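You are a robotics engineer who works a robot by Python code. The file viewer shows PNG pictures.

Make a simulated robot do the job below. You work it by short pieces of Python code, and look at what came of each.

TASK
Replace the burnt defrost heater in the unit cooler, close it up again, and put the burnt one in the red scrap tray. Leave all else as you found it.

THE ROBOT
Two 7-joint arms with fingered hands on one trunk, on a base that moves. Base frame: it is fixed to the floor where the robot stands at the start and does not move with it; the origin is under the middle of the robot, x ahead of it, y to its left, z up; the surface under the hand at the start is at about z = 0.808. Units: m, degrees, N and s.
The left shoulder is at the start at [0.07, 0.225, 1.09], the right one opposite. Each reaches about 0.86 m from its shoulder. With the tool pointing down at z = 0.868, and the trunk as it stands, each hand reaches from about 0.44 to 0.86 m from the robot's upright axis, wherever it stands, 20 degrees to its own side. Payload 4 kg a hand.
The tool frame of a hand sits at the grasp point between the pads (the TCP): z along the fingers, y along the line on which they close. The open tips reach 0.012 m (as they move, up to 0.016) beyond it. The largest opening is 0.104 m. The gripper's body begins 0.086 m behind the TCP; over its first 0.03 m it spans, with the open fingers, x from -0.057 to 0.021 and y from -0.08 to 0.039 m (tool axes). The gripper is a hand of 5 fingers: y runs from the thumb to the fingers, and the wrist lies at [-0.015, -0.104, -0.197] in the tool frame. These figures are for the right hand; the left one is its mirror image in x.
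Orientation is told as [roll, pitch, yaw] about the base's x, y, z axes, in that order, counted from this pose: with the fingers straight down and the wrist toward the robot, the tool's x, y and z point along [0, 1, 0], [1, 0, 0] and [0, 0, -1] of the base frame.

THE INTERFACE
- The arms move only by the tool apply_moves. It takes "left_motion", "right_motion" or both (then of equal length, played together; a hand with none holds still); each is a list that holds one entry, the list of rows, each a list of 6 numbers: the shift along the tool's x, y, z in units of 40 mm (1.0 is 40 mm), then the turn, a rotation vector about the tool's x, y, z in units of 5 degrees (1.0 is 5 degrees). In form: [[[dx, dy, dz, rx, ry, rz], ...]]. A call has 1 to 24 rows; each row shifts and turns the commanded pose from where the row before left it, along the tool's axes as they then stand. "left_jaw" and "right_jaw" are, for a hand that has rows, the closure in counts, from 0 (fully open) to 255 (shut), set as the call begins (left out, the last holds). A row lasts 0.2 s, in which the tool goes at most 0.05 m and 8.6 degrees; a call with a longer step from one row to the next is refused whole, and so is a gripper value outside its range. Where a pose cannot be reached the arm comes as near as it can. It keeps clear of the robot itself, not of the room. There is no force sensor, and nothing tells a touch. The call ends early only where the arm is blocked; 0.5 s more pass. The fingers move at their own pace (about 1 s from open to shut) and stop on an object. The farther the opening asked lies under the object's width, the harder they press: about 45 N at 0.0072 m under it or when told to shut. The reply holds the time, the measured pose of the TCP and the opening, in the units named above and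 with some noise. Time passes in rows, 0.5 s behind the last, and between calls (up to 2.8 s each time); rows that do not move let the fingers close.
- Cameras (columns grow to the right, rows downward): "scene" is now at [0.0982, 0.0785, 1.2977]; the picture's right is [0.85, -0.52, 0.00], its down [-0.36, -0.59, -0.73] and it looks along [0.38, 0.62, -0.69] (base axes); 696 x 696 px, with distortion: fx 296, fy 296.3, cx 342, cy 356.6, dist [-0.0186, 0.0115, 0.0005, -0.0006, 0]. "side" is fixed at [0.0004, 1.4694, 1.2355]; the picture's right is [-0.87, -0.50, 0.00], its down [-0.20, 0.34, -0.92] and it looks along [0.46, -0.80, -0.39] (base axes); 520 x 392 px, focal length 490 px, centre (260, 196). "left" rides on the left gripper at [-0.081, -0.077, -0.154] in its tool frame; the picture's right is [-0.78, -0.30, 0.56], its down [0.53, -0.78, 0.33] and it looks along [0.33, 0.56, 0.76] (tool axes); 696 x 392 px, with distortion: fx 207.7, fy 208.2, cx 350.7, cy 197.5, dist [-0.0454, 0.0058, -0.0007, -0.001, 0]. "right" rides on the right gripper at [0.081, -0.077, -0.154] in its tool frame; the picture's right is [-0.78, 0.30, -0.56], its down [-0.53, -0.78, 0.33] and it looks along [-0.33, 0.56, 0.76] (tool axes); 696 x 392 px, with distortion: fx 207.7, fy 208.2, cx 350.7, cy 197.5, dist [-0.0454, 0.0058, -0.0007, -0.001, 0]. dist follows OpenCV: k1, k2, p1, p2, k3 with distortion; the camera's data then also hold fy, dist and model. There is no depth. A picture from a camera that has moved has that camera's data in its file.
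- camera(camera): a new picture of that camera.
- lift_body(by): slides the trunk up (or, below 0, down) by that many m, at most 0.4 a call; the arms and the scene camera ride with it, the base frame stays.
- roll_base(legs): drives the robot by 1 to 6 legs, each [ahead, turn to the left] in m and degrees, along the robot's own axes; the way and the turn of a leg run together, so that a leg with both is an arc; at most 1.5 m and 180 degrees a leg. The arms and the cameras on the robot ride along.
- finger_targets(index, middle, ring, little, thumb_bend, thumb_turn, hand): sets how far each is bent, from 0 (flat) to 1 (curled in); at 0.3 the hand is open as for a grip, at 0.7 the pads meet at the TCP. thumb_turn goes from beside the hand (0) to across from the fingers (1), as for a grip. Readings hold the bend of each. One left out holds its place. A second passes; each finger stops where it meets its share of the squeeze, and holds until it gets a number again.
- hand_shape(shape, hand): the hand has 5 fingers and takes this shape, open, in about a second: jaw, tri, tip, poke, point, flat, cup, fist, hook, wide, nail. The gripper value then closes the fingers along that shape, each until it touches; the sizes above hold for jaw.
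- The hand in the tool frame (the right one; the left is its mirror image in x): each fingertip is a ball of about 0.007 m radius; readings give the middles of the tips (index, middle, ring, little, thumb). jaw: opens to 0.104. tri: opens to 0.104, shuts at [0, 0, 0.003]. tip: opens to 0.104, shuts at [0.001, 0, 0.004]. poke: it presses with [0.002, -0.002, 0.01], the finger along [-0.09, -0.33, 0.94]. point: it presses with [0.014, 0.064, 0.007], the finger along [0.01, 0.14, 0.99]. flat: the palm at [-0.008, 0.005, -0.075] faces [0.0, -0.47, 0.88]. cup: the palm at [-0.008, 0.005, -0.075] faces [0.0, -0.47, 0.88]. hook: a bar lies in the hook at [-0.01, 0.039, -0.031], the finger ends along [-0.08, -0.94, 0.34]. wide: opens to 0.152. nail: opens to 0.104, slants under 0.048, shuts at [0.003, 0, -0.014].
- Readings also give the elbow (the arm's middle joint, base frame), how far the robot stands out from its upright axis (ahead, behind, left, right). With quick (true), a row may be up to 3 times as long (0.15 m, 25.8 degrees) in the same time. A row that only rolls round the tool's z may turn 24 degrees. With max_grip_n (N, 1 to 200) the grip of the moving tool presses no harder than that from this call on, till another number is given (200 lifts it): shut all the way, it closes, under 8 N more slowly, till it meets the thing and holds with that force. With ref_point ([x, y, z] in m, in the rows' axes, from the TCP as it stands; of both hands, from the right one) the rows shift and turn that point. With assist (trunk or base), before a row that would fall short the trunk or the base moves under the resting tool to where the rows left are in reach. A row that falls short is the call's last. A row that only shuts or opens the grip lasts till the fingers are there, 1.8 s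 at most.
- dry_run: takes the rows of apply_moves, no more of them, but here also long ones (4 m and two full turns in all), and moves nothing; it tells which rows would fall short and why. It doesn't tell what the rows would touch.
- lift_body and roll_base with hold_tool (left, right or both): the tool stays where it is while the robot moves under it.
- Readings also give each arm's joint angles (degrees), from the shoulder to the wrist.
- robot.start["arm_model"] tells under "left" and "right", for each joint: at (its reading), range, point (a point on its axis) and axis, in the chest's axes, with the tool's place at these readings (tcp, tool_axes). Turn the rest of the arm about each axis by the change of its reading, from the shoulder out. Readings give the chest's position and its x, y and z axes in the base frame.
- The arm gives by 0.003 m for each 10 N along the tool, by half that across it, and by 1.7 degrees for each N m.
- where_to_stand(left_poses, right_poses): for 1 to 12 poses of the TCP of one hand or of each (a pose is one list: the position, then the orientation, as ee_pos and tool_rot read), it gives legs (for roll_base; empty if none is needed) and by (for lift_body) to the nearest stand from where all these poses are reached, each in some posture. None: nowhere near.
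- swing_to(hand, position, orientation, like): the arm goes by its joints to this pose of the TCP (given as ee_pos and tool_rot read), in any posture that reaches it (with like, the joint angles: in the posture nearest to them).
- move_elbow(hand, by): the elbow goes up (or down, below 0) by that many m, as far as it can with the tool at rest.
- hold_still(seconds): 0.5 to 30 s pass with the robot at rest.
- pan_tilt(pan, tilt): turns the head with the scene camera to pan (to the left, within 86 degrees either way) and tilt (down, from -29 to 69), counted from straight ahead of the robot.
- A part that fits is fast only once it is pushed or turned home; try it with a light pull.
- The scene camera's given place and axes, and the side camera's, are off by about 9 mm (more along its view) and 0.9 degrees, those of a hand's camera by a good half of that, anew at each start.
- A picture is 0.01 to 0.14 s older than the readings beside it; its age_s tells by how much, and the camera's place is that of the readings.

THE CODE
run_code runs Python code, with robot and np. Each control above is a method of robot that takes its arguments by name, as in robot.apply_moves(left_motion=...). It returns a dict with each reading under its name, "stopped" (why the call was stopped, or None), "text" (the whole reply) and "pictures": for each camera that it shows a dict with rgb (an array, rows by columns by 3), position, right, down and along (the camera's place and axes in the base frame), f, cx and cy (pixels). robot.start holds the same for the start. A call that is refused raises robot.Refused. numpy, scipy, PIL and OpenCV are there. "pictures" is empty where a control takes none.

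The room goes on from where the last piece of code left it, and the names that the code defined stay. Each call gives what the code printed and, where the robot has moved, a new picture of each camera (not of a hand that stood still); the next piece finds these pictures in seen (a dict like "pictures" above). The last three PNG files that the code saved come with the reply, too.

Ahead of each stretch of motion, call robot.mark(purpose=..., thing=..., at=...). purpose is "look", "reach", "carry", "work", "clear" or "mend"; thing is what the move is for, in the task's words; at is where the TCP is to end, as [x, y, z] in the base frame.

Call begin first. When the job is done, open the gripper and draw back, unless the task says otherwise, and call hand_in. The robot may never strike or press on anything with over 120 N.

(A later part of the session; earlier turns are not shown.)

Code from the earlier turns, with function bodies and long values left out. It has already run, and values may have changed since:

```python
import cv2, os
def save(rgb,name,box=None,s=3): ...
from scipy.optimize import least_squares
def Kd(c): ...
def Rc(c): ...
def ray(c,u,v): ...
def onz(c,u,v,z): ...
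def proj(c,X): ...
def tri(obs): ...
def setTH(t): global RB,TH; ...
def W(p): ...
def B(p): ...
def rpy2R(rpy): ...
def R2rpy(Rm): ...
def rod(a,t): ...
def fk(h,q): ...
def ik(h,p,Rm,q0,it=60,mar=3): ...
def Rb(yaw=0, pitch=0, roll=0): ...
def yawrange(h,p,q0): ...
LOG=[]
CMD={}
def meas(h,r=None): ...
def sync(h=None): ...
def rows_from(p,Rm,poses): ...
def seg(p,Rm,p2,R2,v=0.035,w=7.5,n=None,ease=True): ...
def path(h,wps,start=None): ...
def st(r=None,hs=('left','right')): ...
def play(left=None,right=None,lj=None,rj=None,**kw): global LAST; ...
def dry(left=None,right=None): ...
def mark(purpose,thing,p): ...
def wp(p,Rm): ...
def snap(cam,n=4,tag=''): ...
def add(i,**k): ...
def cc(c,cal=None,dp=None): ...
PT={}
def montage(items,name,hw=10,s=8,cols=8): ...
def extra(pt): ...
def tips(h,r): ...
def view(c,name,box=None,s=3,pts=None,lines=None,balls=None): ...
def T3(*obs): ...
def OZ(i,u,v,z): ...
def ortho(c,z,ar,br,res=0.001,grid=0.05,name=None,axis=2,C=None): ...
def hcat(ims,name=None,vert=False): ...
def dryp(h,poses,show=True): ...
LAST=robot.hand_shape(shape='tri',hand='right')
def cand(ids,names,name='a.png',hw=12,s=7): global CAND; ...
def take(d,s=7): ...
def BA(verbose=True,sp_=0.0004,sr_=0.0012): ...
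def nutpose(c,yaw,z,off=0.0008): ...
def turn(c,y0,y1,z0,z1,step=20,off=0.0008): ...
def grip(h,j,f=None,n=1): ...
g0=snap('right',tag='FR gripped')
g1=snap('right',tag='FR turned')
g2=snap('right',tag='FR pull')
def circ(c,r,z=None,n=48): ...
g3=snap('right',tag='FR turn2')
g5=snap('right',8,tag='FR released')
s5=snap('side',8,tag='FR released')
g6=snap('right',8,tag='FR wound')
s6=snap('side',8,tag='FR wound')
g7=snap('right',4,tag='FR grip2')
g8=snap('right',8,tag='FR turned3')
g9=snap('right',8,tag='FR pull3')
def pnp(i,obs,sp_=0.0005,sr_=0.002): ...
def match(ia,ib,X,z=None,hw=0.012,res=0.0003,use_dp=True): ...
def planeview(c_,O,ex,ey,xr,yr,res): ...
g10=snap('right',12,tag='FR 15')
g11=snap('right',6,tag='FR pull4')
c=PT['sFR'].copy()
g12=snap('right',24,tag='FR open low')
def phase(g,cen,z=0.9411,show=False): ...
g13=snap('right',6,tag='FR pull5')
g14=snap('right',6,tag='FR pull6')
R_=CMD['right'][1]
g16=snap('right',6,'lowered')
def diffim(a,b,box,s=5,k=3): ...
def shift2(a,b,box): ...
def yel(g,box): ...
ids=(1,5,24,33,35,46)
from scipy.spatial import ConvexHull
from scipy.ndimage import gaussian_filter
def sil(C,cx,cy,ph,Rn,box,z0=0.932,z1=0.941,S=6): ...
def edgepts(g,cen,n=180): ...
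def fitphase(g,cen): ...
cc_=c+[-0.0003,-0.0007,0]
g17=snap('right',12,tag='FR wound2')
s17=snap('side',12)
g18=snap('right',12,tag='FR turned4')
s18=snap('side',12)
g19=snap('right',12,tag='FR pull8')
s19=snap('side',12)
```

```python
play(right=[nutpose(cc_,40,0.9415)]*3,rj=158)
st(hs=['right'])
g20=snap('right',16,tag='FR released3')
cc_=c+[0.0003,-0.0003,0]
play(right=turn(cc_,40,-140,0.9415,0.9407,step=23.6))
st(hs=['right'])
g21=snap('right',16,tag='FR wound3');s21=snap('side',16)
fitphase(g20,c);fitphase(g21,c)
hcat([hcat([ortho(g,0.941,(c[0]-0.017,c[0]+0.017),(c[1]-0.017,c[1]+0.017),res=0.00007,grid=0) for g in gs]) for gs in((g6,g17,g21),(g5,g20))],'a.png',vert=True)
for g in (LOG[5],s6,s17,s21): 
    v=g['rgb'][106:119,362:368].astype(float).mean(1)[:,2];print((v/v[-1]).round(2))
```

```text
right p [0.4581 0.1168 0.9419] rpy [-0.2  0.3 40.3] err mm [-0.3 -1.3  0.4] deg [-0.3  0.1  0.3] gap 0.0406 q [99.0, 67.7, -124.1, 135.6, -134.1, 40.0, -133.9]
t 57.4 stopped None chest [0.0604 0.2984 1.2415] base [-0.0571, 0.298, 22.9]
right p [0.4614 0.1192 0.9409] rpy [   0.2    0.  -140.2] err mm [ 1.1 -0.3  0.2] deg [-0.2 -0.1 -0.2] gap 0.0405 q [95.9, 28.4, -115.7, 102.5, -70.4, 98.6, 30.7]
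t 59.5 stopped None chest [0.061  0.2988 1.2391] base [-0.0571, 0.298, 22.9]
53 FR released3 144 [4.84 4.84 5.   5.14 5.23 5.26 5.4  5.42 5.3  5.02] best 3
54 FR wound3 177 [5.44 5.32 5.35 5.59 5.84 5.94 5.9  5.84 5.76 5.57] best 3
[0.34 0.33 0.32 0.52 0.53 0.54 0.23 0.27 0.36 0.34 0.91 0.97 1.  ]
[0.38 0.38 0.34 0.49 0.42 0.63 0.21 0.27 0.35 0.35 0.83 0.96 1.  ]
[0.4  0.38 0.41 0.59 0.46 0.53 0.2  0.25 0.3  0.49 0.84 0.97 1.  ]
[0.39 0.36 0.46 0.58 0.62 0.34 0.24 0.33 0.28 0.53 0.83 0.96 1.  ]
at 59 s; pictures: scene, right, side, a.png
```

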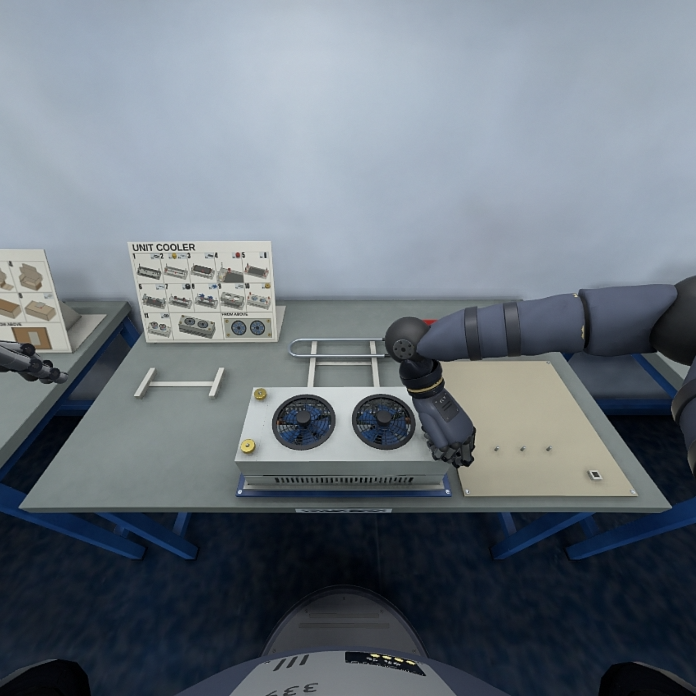

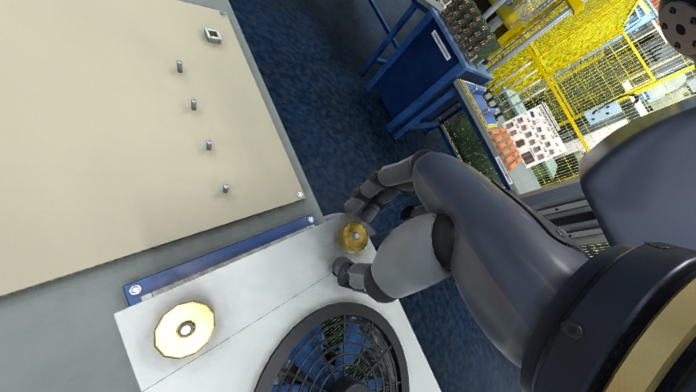

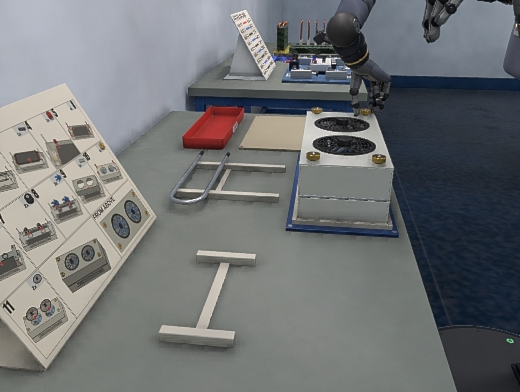

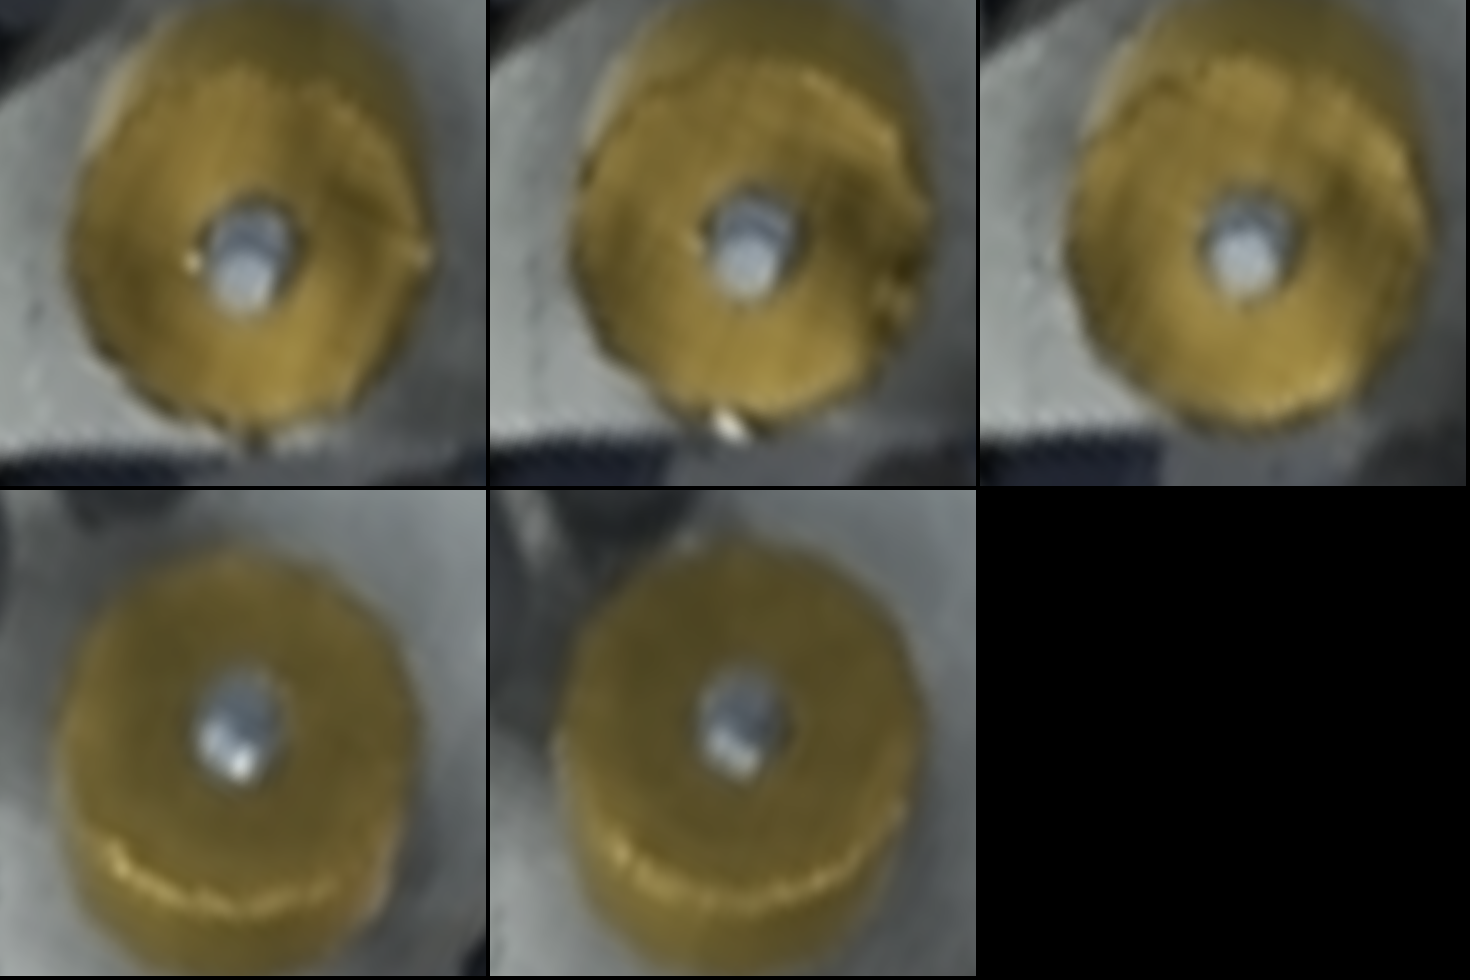

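```python
def stroke(h,c,y0,y1,z0,z1,j=208,step=22.5,off=0.0008):
    play(**{h:[nutpose(c,y0,z0,off)]*2+turn(c,y0,y1,z0,z1,step,off),h[0]+'j':j},max_grip_n=15)
    p,_=meas(h);print('stroke',y0,y1,'z',round(p[2],4),'err',((p-CMD[h][0])*1000).round(1),'gap',LAST[h+'_finger_gap'],'t',LAST['t'])
    return p[2]-z1
def rewind(h,c,y0,y1,z0,z1,j=165,step=23.6,off=0.0008):
    play(**{h:[nutpose(c,y0,z0,off)]*2+turn(c,y0,y1,z0,z1,step,off),h[0]+'j':j})
    p,_=meas(h);print('rewind','z',round(p[2],4),'err',((p-CMD[h][0])*1000).round(1),'gap',LAST[h+'_finger_gap'],'t',LAST['t'])
cc_=c+[0.0001,0.0,0]
stroke('right',cc_,-140,40,0.9412,0.9455)
g22=snap('right',12,tag='FR turned5');fitphase(g22,c)
hcat([ortho(g,0.941,(c[0]-0.017,c[0]+0.017),(c[1]-0.017,c[1]+0.017),res=0.00007,grid=0) for g in (g5,g20,g22)],'a.png')
```

```text
stroke -140 40 z 0.9454 err [ 1.  -0.9 -0.1] gap 0.0208 t 63.0
56 FR turned5 156 [8.35 8.27 8.   7.65 7.42 7.51 7.81 8.04 8.23 8.28] best 12
at 63 s; pictures: scene, right, side, a.png
```

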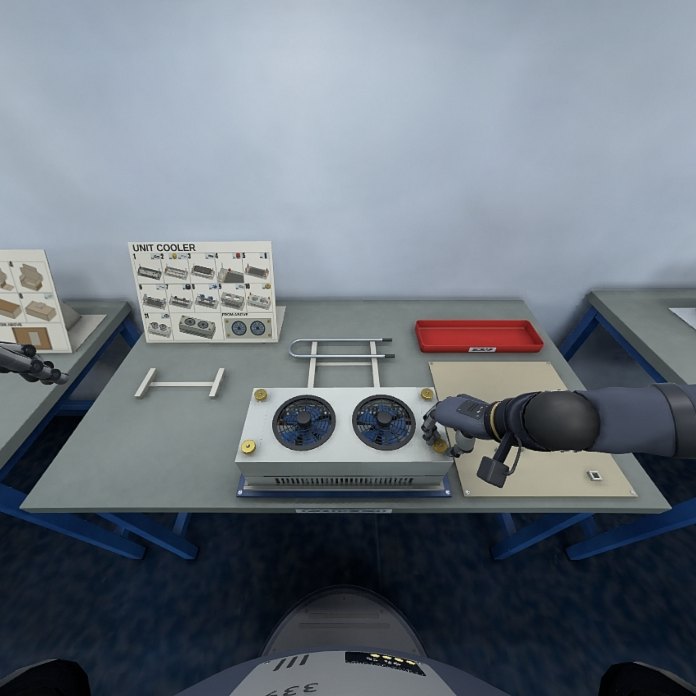

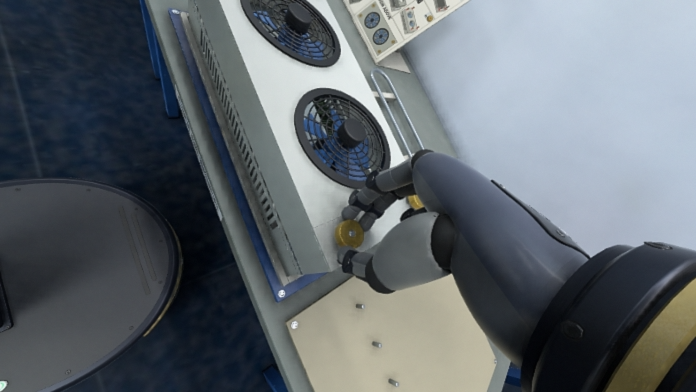

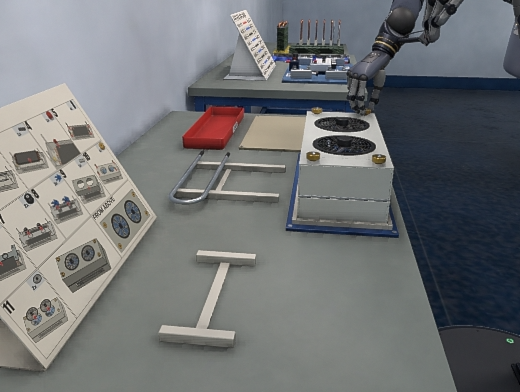

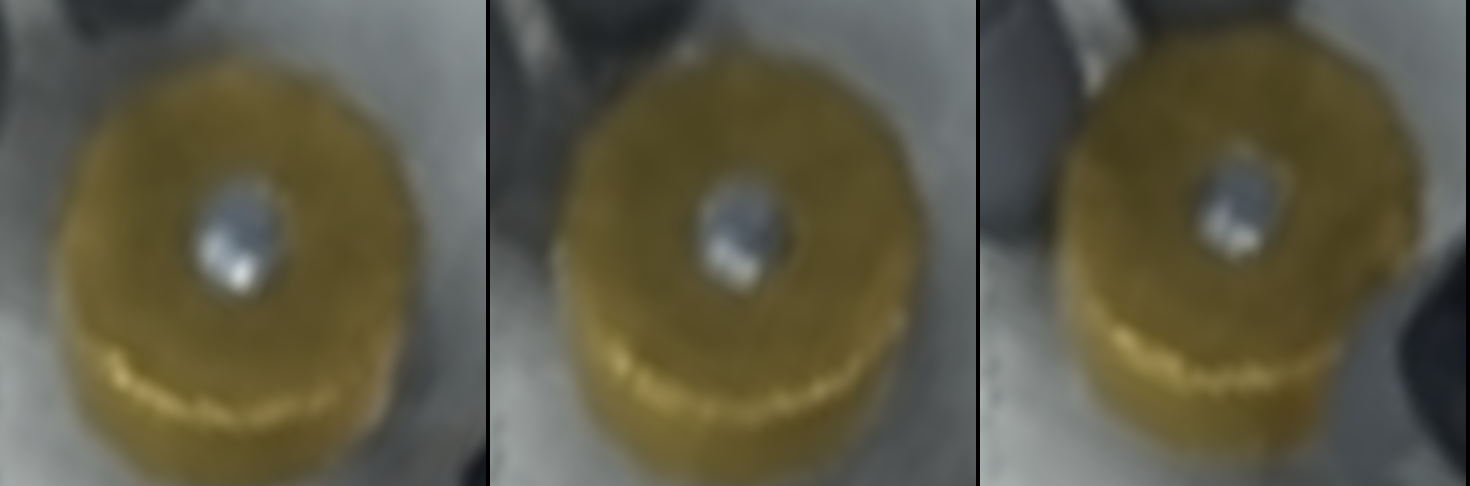

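```python
THUMB=np.array([0,-0.0275,0.003])
def orbit(cen,yaw,z0,z1,deg,r=0.019,tip=THUMB,step=36,out=True,into=True,a0=None):
    Rm=Rb(yaw);tw=Rm@tip;a0=np.degrees(np.arctan2(tw[1],tw[0])) if a0 is None else a0
    r0=np.hypot(tw[0],tw[1]);n=int(round(abs(deg)/step));ps=[]
    for k in range(1,n+1):
        a=np.radians(a0+deg*k/n);rr=r
        if out and k==n: rr=r0
        ps.append((np.array([cen[0]+rr*np.cos(a)-tw[0],cen[1]+rr*np.sin(a)-tw[1],z0+(z1-z0)*k/n]),Rm))
    return ps
rewind('right',cc_,40,-90,0.9445,0.9425,j=155,off=0)
print(LAST['right_fingertips']);st(hs=['right'])
g23=snap('right',12,tag='FR before roll');s23=snap('side',12)
play(right=orbit(cc_,-90,0.9425,0.944,720))
print(LAST['right_fingertips']);st(hs=['right'])
g24=snap('right',12,tag='FR after roll');s24=snap('side',12)
fitphase(g23,c);fitphase(g24,c)
hcat([ortho(g,0.941,(c[0]-0.02,c[0]+0.02),(c[1]-0.02,c[1]+0.02),res=0.00008,grid=0) for g in (g23,g24)],'a.png')
hcat([view(g,None,(340,85,395,130),9,pts=[c]) for g in(LOG[5],s23,s24)],'b.png')
print(shift2(LOG[5],s24,(311,119,345,135)))
```

```text
rewind z 0.9427 err [ 0.6 -1.   0.2] gap 0.0405 t 65.1
[[0.0092, 0.0289, 0.0037], [-0.0092, 0.0266, 0.004], [-0.0249, -0.0073, -0.0551], [-0.0367, -0.0079, -0.0616], [0.0004, -0.0287, 0.0022]]
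right p [0.46   0.1183 0.9427] rpy [ -0.1  -0.3 -90. ] err mm [ 0.6 -1.   0.2] deg [-0.3  0.1 -0. ] gap 0.0405 q [98.1, 26.1, -118.6, 118.3, -94.6, 101.9, 1.5]
t 65.1 stopped None chest [0.0608 0.2966 1.2414] base [-0.0571, 0.298, 22.9]
[[0.0092, 0.0289, 0.0037], [-0.0092, 0.0266, 0.004], [-0.0249, -0.0073, -0.0551], [-0.0364, -0.0084, -0.0612], [0.0007, -0.029, 0.0031]]
right p [0.4599 0.1188 0.9448] rpy [ -0.2  -0.4 -89.8] err mm [ 0.5 -0.5  0.8] deg [-0.4  0.2  0.2] gap 0.0411 q [98.5, 26.2, -118.3, 118.6, -94.1, 102.3, 1.1]
t 69.6 stopped None chest [0.0607 0.2989 1.2386] base [-0.0571, 0.298, 22.9]
57 FR before roll 162 [6.27 6.11 5.66 5.15 4.91 5.02 5.28 5.57 6.02 6.25] best 12
59 FR after roll 165 [5.42 5.88 6.33 6.61 6.7  6.6  6.35 5.97 5.57 5.33] best 27
[-0.37 -0.24]
at 70 s; pictures: scene, right, side, a.png, b.png
```

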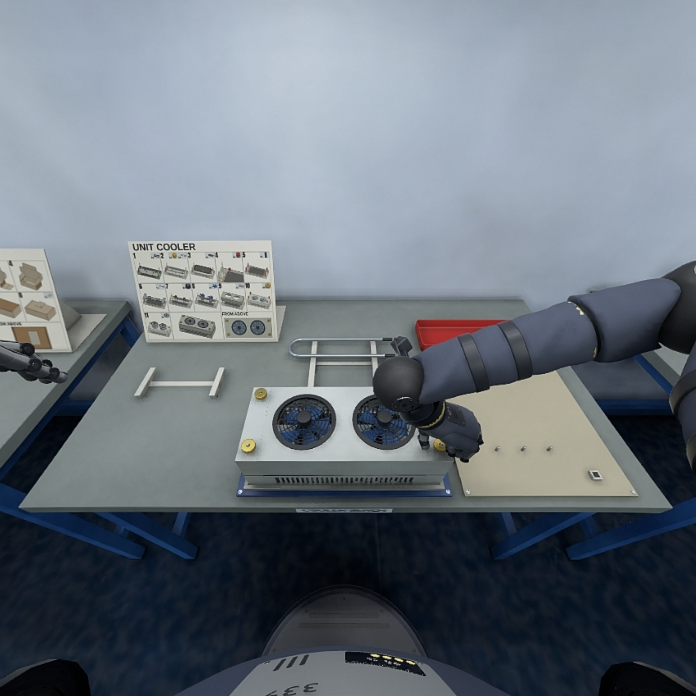

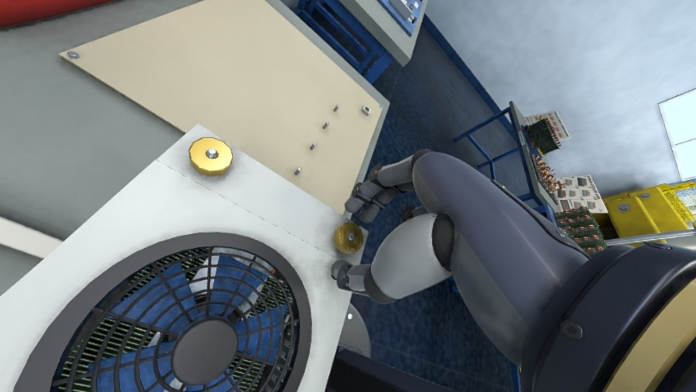

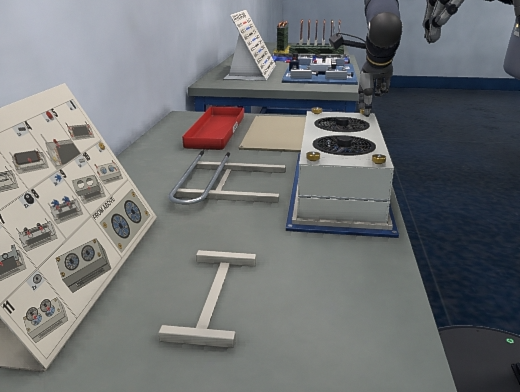

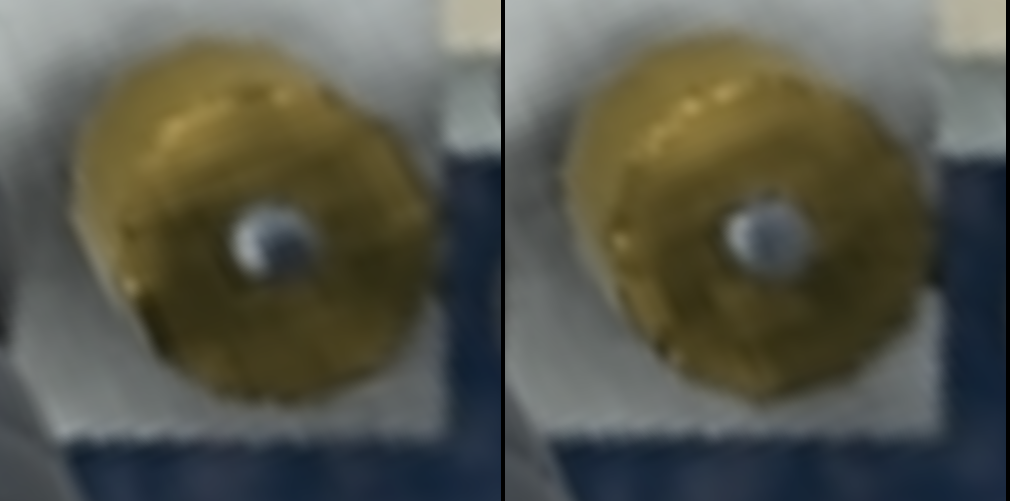

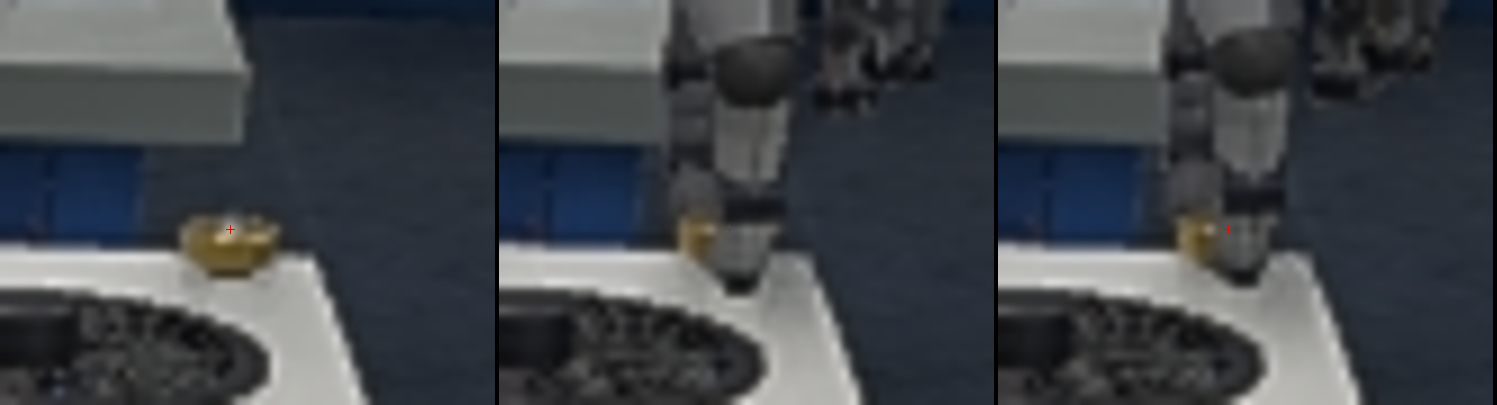

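```python
cc_=c+[0.0,0.0003,0]
play(right=[nutpose(cc_,-90,0.9412)]*4,rj=212,max_grip_n=12)
print(LAST['right_fingertips']);st(hs=['right'])
play(right=[nutpose(cc_,-90,z) for z in(0.9425,0.944,0.946)])
print(LAST['right_fingertips']);st(hs=['right'])
g25=snap('right',12,tag='FR lift');s25=snap('side',12)
hcat([ortho(g,0.941,(c[0]-0.02,c[0]+0.02),(c[1]-0.02,c[1]+0.02),res=0.00008,grid=0) for g in (g24,g25)],'a.png')
```

```text
[[0.0091, 0.0161, 0.0035], [-0.0088, 0.0159, 0.0018], [-0.0255, -0.0074, -0.0589], [-0.036, -0.0084, -0.0645], [-0.0001, -0.018, 0.0025]]
right p [0.4605 0.1203 0.9413] rpy [ -0.2  -0.3 -89.7] err mm [ 1.2 -0.1  0.1] deg [-0.3  0.2  0.3] gap 0.0223 q [98.2, 26.0, -118.3, 118.2, -94.3, 102.1, 1.2]
t 70.9 stopped None chest [0.0608 0.299  1.2386] base [-0.0571, 0.298, 22.9]
[[0.0087, 0.0165, 0.0043], [-0.0102, 0.0155, 0.0028], [-0.0249, -0.0052, -0.0655], [-0.0377, -0.005, -0.0717], [-0.0001, -0.018, 0.0025]]
right p [0.4608 0.1198 0.9441] rpy [ -0.2  -0.4 -89.7] err mm [ 1.5 -0.6 -1.9] deg [-0.4  0.2  0.3] gap 0.0184 q [98.4, 26.0, -118.1, 118.5, -94.0, 102.3, 1.2]
t 72.0 stopped None chest [0.0619 0.2979 1.2383] base [-0.0571, 0.298, 22.9]
at 72 s; pictures: scene, right, side, a.png
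```

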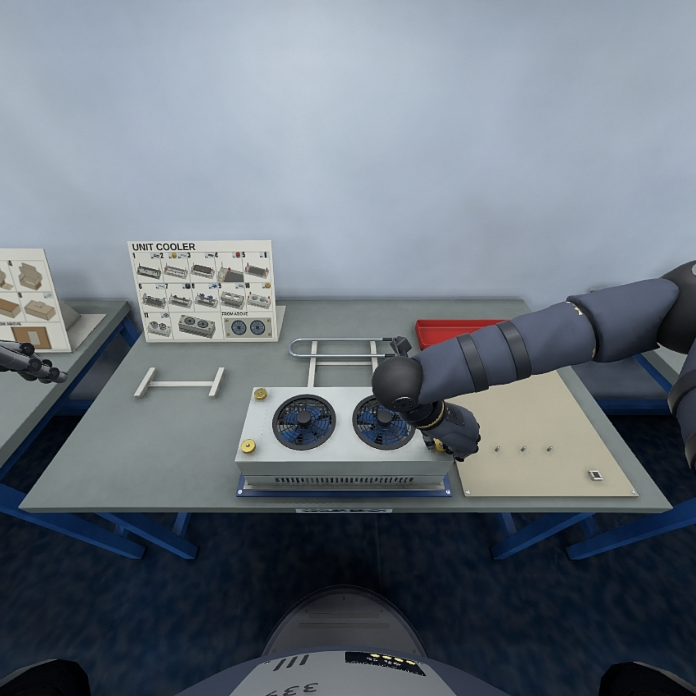

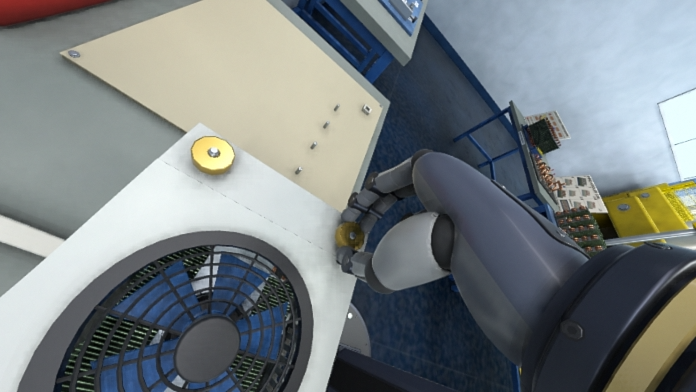

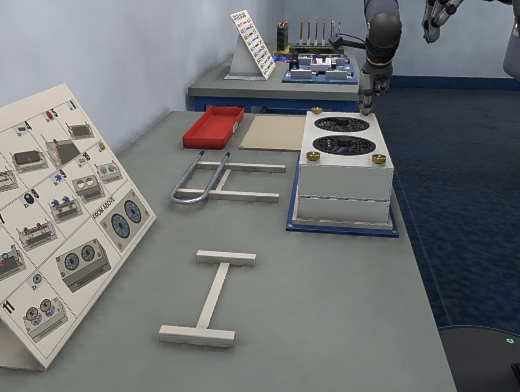

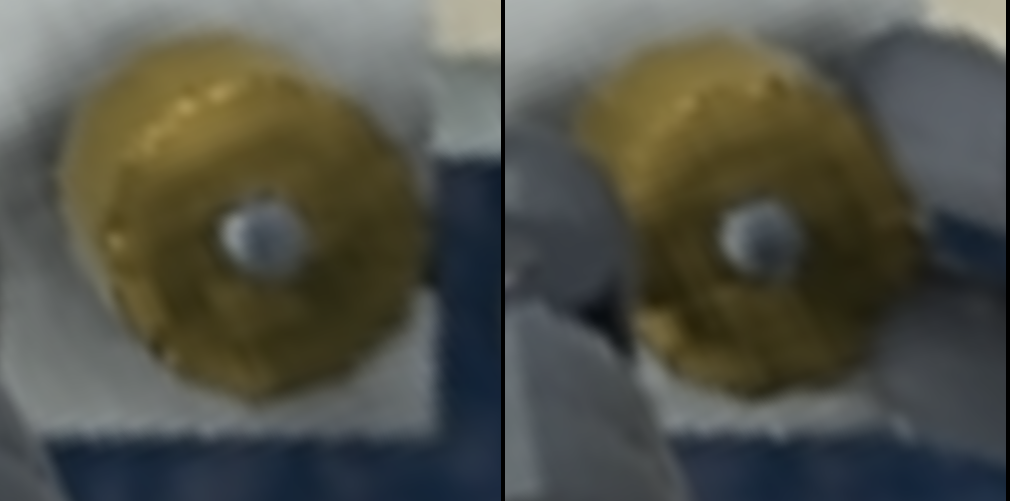

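```python
play(right=[nutpose(cc_,-90,0.945),nutpose(cc_,-90,0.9405),nutpose(cc_,-90,0.9402)],rj=180)
st(hs=['right'])
play(right=[nutpose(cc_,-90,0.9402)]*6,rj=235,max_grip_n=14)
print(LAST['right_fingertips']);st(hs=['right'])
play(right=[nutpose(cc_,-90,0.9425)]+turn(cc_,-90,-25,0.9435,0.945,step=13))
print(LAST['right_fingertips']);st(hs=['right'])
g26=snap('right',8,tag='FR twistpull');s26=snap('side',8)
print(shift2(LOG[5],s26,(311,119,345,135)))
hcat([ortho(g,0.941,(c[0]-0.02,c[0]+0.02),(c[1]-0.02,c[1]+0.02),res=0.00008,grid=0) for g in (g25,g26)],'a.png')
```

```text
right p [0.4595 0.1194 0.9405] rpy [ -0.2  -0.4 -89.7] err mm [ 0.2 -1.   0.3] deg [-0.4  0.2  0.3] gap 0.0298 q [98.0, 25.9, -118.3, 118.2, -94.4, 102.1, 1.3]
t 73.6 stopped None chest [0.0605 0.2987 1.2381] base [-0.0571, 0.298, 22.9]
[[0.0083, 0.0112, 0.0039], [-0.0098, 0.0102, 0.0033], [-0.025, -0.005, -0.0653], [-0.0352, -0.0061, -0.0696], [-0.0004, -0.0129, 0.0024]]
right p [0.4596 0.12   0.9414] rpy [ -0.2  -0.4 -89.7] err mm [ 0.3 -0.4  1.2] deg [-0.4  0.2  0.3] gap 0.0112 q [98.0, 25.9, -118.3, 118.2, -94.4, 102.1, 1.3]
t 75.7 stopped None chest [0.0605 0.2992 1.238 ] base [-0.0571, 0.298, 22.9]
[[0.0083, 0.0112, 0.0039], [-0.01, 0.0095, 0.0028], [-0.025, -0.005, -0.0653], [-0.0352, -0.0061, -0.0696], [0.0013, -0.0128, 0.003]]
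right p [0.4584 0.1186 0.9436] rpy [ -0.1  -0.1 -25. ] err mm [-0.2 -1.3 -1.4] deg [-0.1 -0.  -0. ] gap 0.0109 q [104.4, 37.9, -129.9, 139.7, -135.8, 86.7, -44.8]
t 77.4 stopped None chest [0.0609 0.2983 1.2376] base [-0.0571, 0.298, 22.9]
[-0.35 -0.24]
at 77 s; pictures: scene, right, side, a.png
```

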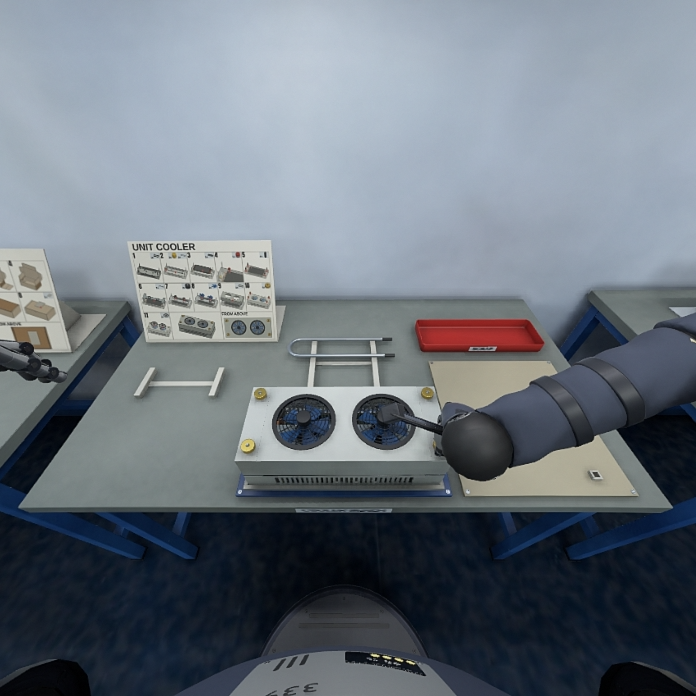

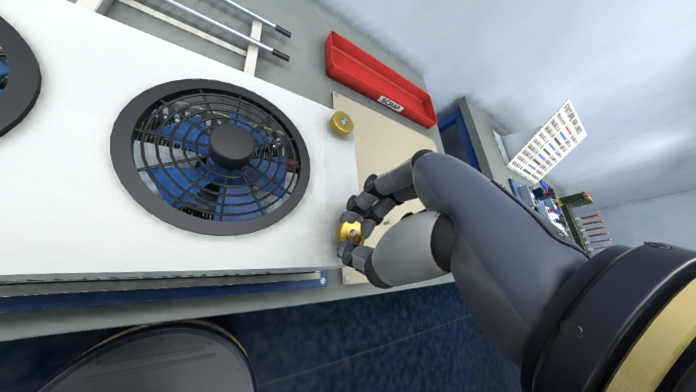

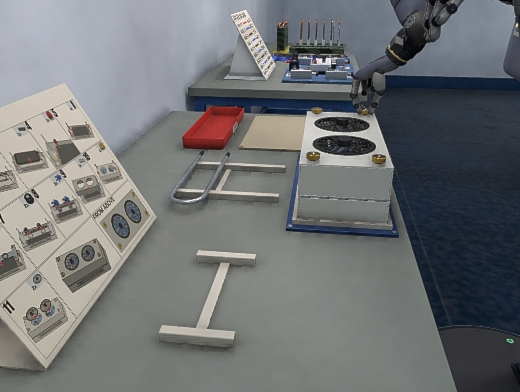

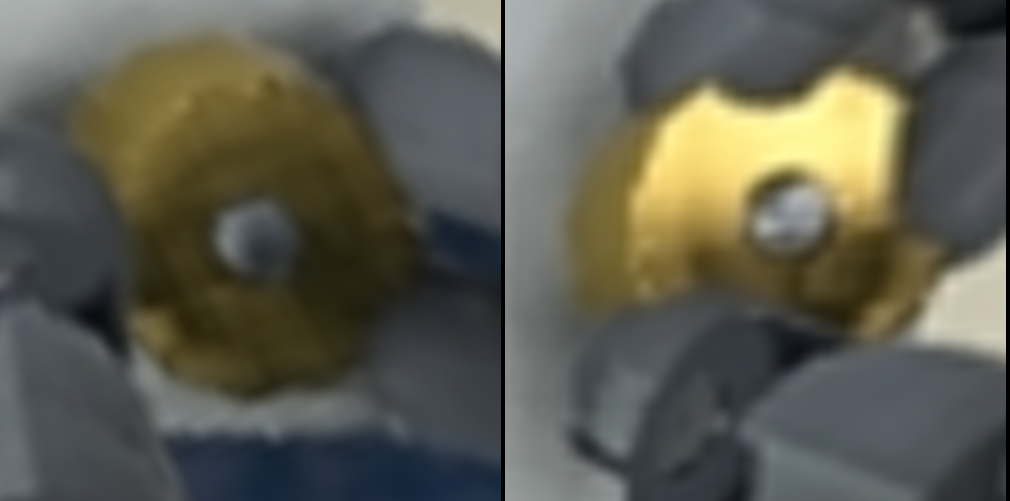

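```python
play(right=turn(cc_,-25,42,0.947,0.9495,step=11.5))
print(LAST['right_fingertips']);st(hs=['right'])
g27=snap('right',8,tag='FR twistpull2');s27=snap('side',8)
print(shift2(LOG[5],s27,(311,119,345,135)))
hcat([ortho(g,0.941,(c[0]-0.02,c[0]+0.02),(c[1]-0.02,c[1]+0.02),res=0.00008,grid=0) for g in (g5,g22,g27)],'a.png')
hcat([view(g,None,(340,85,395,130),9,pts=[c]) for g in(s5,s26,s27)],'b.png')
```

```text
Traceback (most recent call last):
  File "code47", line 2, in <module>
    play(right=turn(cc_,-25,42,0.947,0.9495,step=11.5))
    ~~~~^^^^^^^^^^^^^^^^^^^^^^^^^^^^^^^^^^^^^^^^^^^^^^^
  File "code6", line 49, in play
    LAST=robot.apply_moves(**a)
Refused: row 1 steps farther than a row can; nothing moved
at 77 s; pictures: scene, side
```

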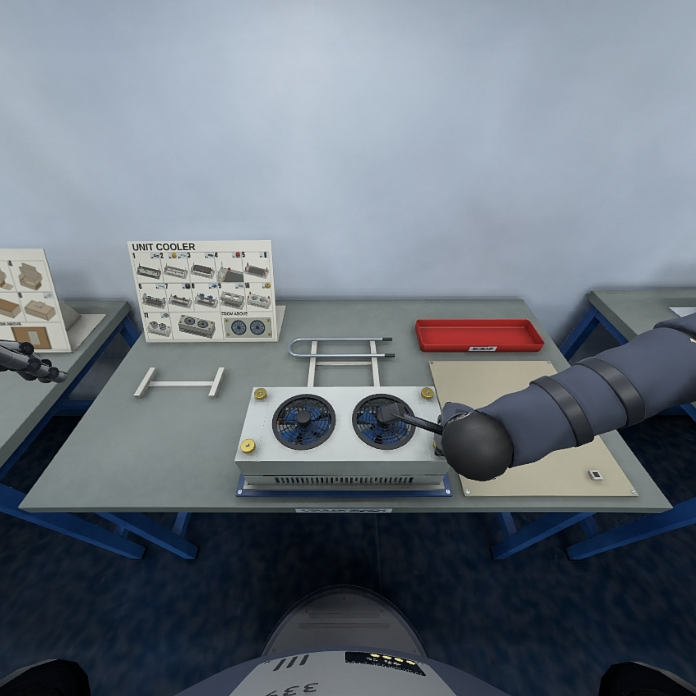

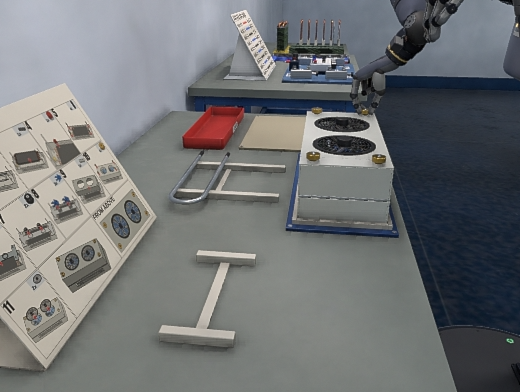

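```python
play(right=turn(cc_,-25,42,0.9468,0.9495,step=8.4))
print(LAST['right_fingertips']);st(hs=['right'])
g27=snap('right',8,tag='FR twistpull2');s27=snap('side',8)
print(shift2(LOG[5],s27,(311,119,345,135)))
hcat([ortho(g,0.941,(c[0]-0.02,c[0]+0.02),(c[1]-0.02,c[1]+0.02),res=0.00008,grid=0) for g in (g5,g22,g27)],'a.png')
hcat([view(g,None,(340,85,395,130),9,pts=[c]) for g in(s5,s26,s27)],'b.png')
```

```text
[[0.0089, 0.0126, 0.0042], [-0.0098, 0.0116, 0.0043], [-0.025, -0.005, -0.0653], [-0.0358, -0.005, -0.0696], [-0.0011, -0.0126, 0.0026]]
right p [0.4603 0.116  0.9436] rpy [ 0.   0.3 42. ] err mm [ 1.6 -3.1 -5.9] deg [-0.2  0.2  0. ] gap 0.011 q [97.8, 68.4, -121.3, 135.3, -130.3, 40.2, -138.8]
t 79.7 stopped None chest [0.0612 0.2976 1.2386] base [-0.0571, 0.298, 22.9]
[-0.28 -0.19]
at 80 s; pictures: scene, right, side, a.png, b.png
```

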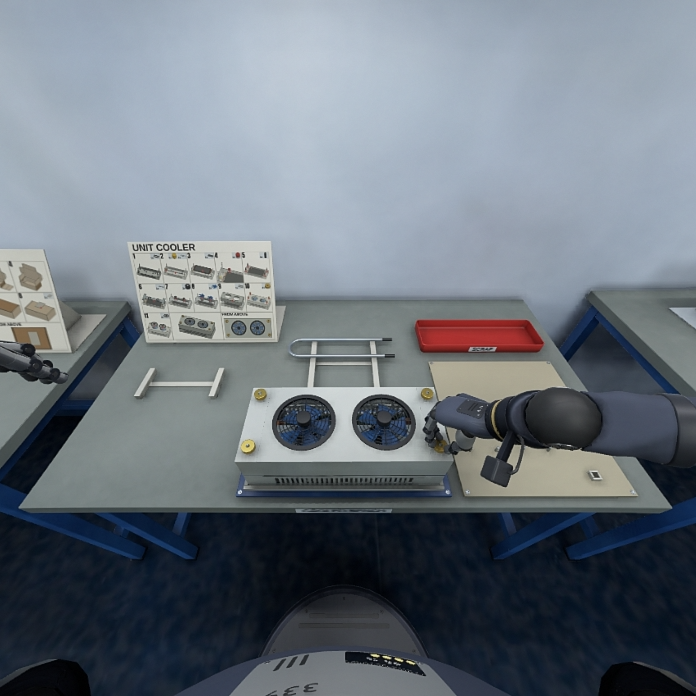

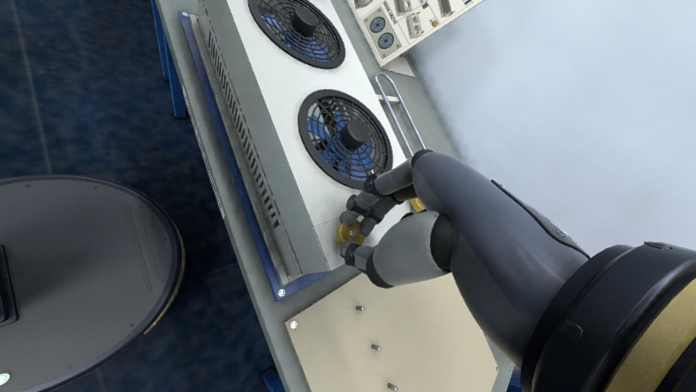

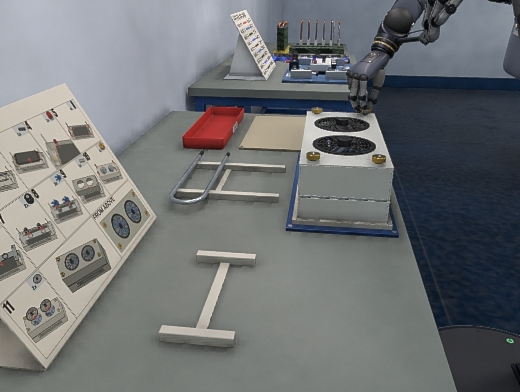

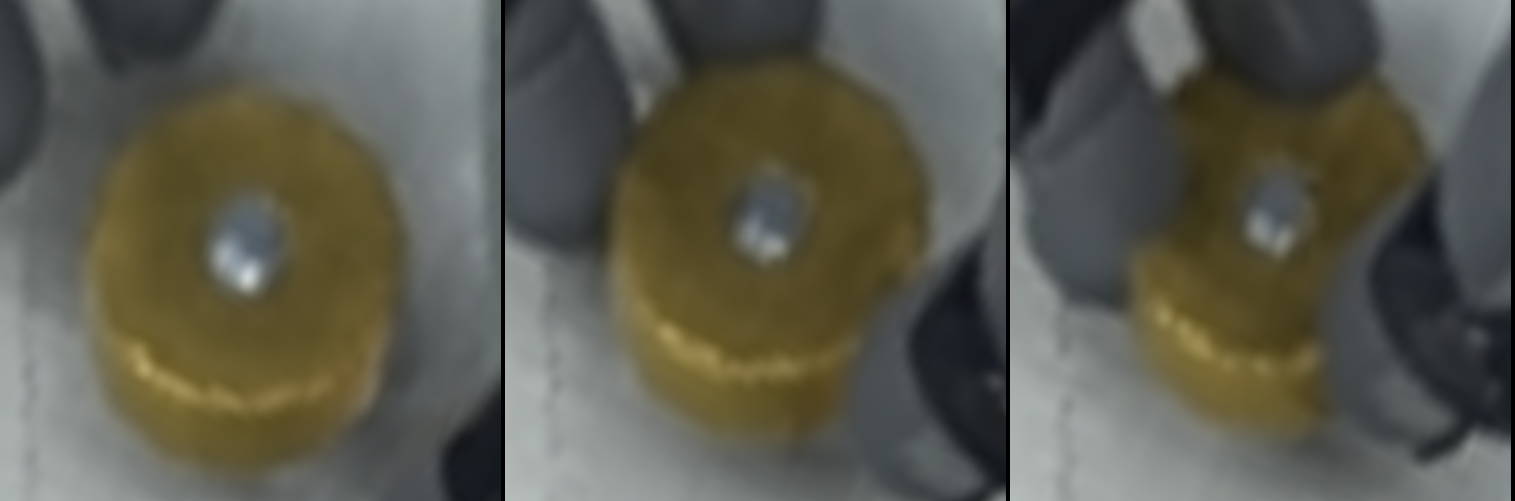

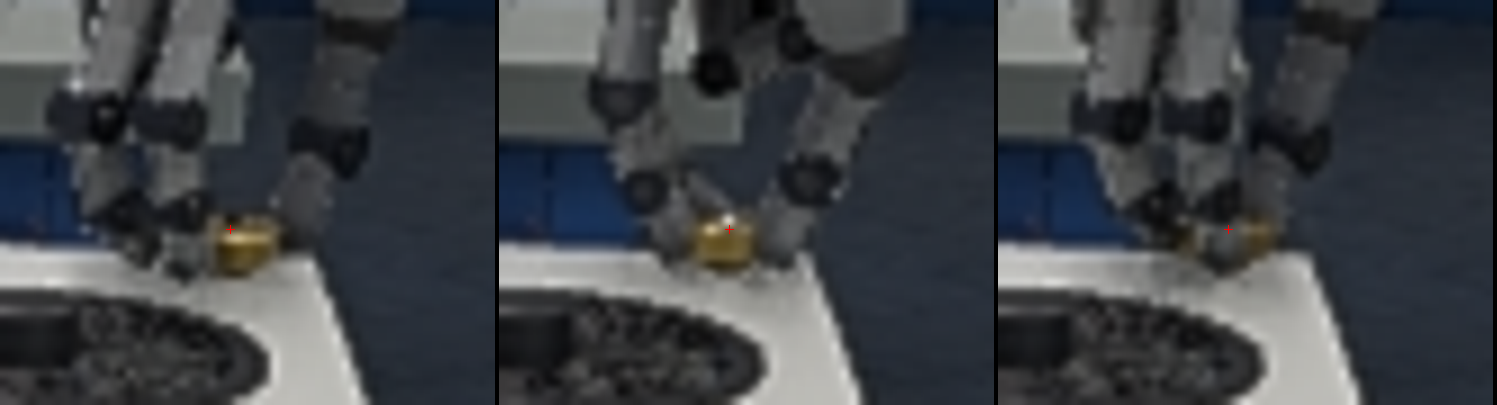

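```python
def rewind(h,c,y0,y1,z0,z1,j=165,step=23.6,off=0.0008,n0=2):
    play(**{h:[nutpose(c,y0,z0,off)]*n0+turn(c,y0,y1,z0,z1,step,off),h[0]+'j':j})
    p,_=meas(h);print('rewind','z',round(p[2],4),'err',((p-CMD[h][0])*1000).round(1),'gap',LAST[h+'_finger_gap'],'t',LAST['t'],LAST[h+'_joint angles'])
def stroke(h,c,y0,y1,z0,z1,j=222,step=22.5,off=0.0008,n0=3,f=14):
    play(**{h:[nutpose(c,y0,z0,off)]*n0+turn(c,y0,y1,z0,z1,step,off),h[0]+'j':j},max_grip_n=f)
    p,_=meas(h);print('stroke',y0,y1,'z',round(p[2],4),'err',((p-CMD[h][0])*1000).round(1),'gap',LAST[h+'_finger_gap'],'t',LAST['t'])
    return p[2]-z1
cc_=c+[0.0,0.0005,0]
rewind('right',cc_,42,-195,0.943,0.9415,n0=3)
g28=snap('right',8,tag='FR -195')
stroke('right',cc_,-195,42,0.9415,0.9455)
g29=snap('right',8,tag='FR stroke6');s29=snap('side',8)
hcat([ortho(g,0.941,(c[0]-0.02,c[0]+0.02),(c[1]-0.02,c[1]+0.02),res=0.00008,grid=0) for g in (g28,g27,g29)],'a.png')
```

```text
rewind z 0.9431 err [ 2.2 -0.8  1.6] gap 0.0371 t 83.0 [91.5, 41.3, -109.6, 98.7, -56.7, 85.3, 65.5]
stroke -195 42 z 0.9452 err [-0.6 -0.5 -0.3] gap 0.0185 t 86.8
at 87 s; pictures: scene, right, side, a.png
```

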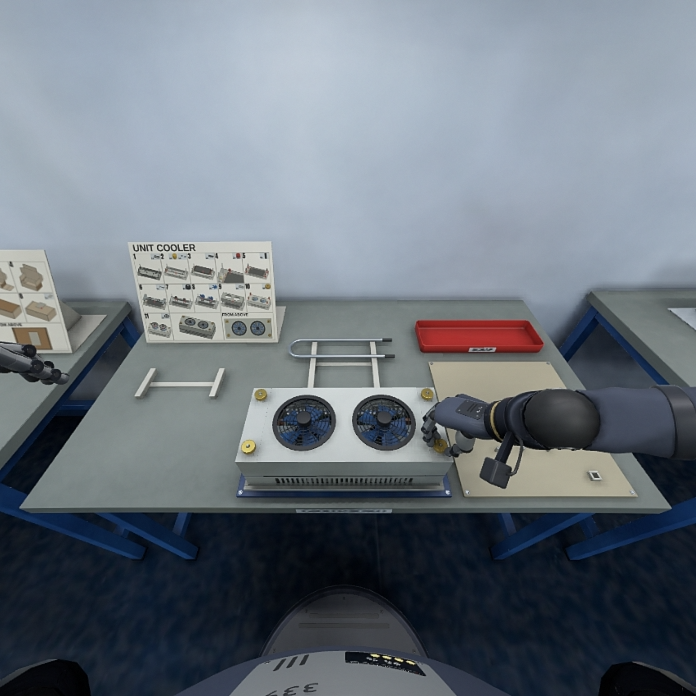

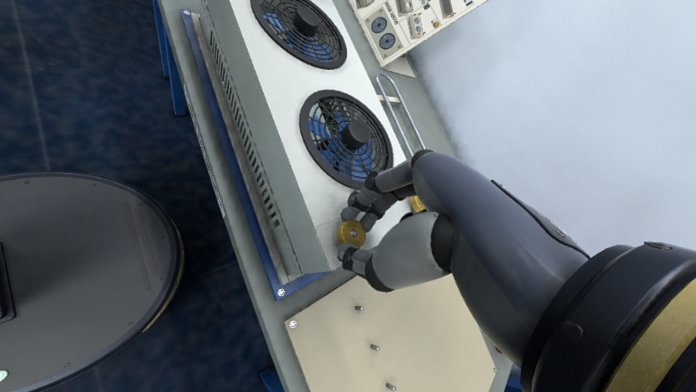

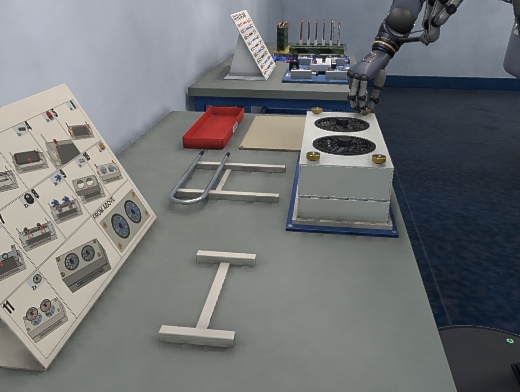

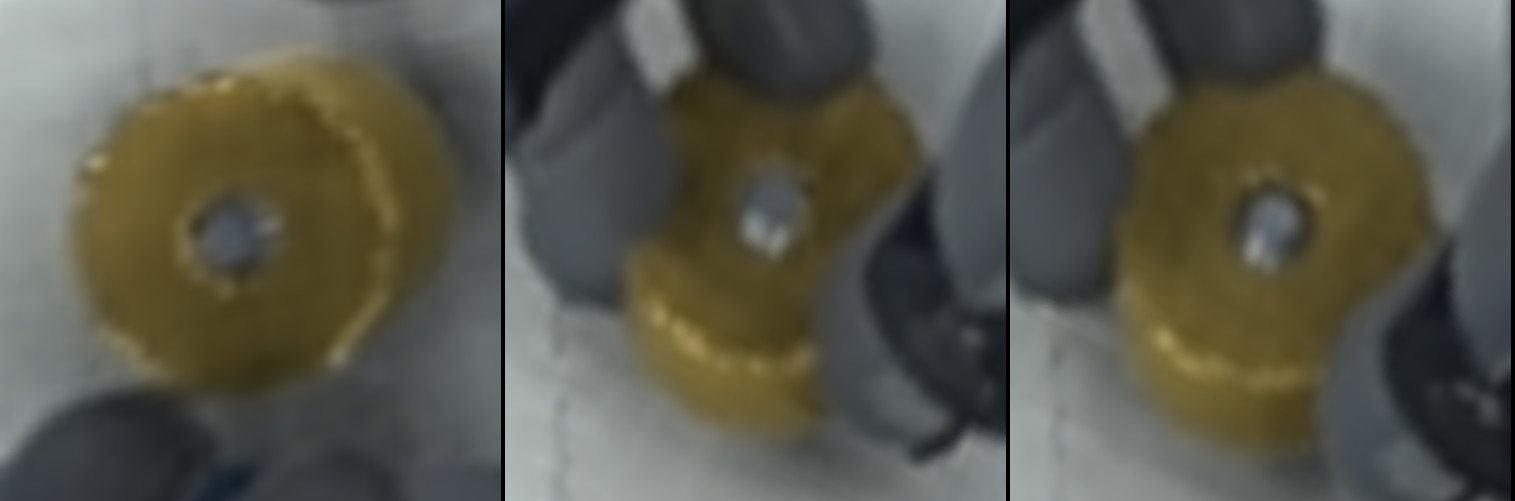

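```python
play(right=[nutpose(cc_,42,z) for z in(0.947,0.9485)])
print(LAST['right_fingertips']);st(hs=['right'])
g30=snap('right',8,tag='FR lift2');s30=snap('side',8)
hcat([ortho(g,0.941,(c[0]-0.02,c[0]+0.02),(c[1]-0.02,c[1]+0.02),res=0.00008,grid=0) for g in (g29,g30)],'a.png')
hcat([view(g,None,(340,85,395,130),9,pts=[c]) for g in(s5,s29,s30)],'b.png')
```

```text
[[0.0104, 0.017, 0.0034], [-0.0104, 0.017, 0.0041], [-0.0246, -0.0054, -0.0644], [-0.0357, -0.0059, -0.0698], [-0.0002, -0.0155, 0.0014]]
right p [0.4587 0.1189 0.9469] rpy [ 0.   0.5 42. ] err mm [ 0.  -0.3 -1.6] deg [-0.3  0.4  0. ] gap 0.0185 q [108.2, 65.5, -132.8, 135.6, -132.3, 36.9, -133.4]
t 87.6 stopped None chest [0.0619 0.2981 1.2385] base [-0.0571, 0.298, 22.9]
at 88 s; pictures: scene, side, a.png, b.png
```

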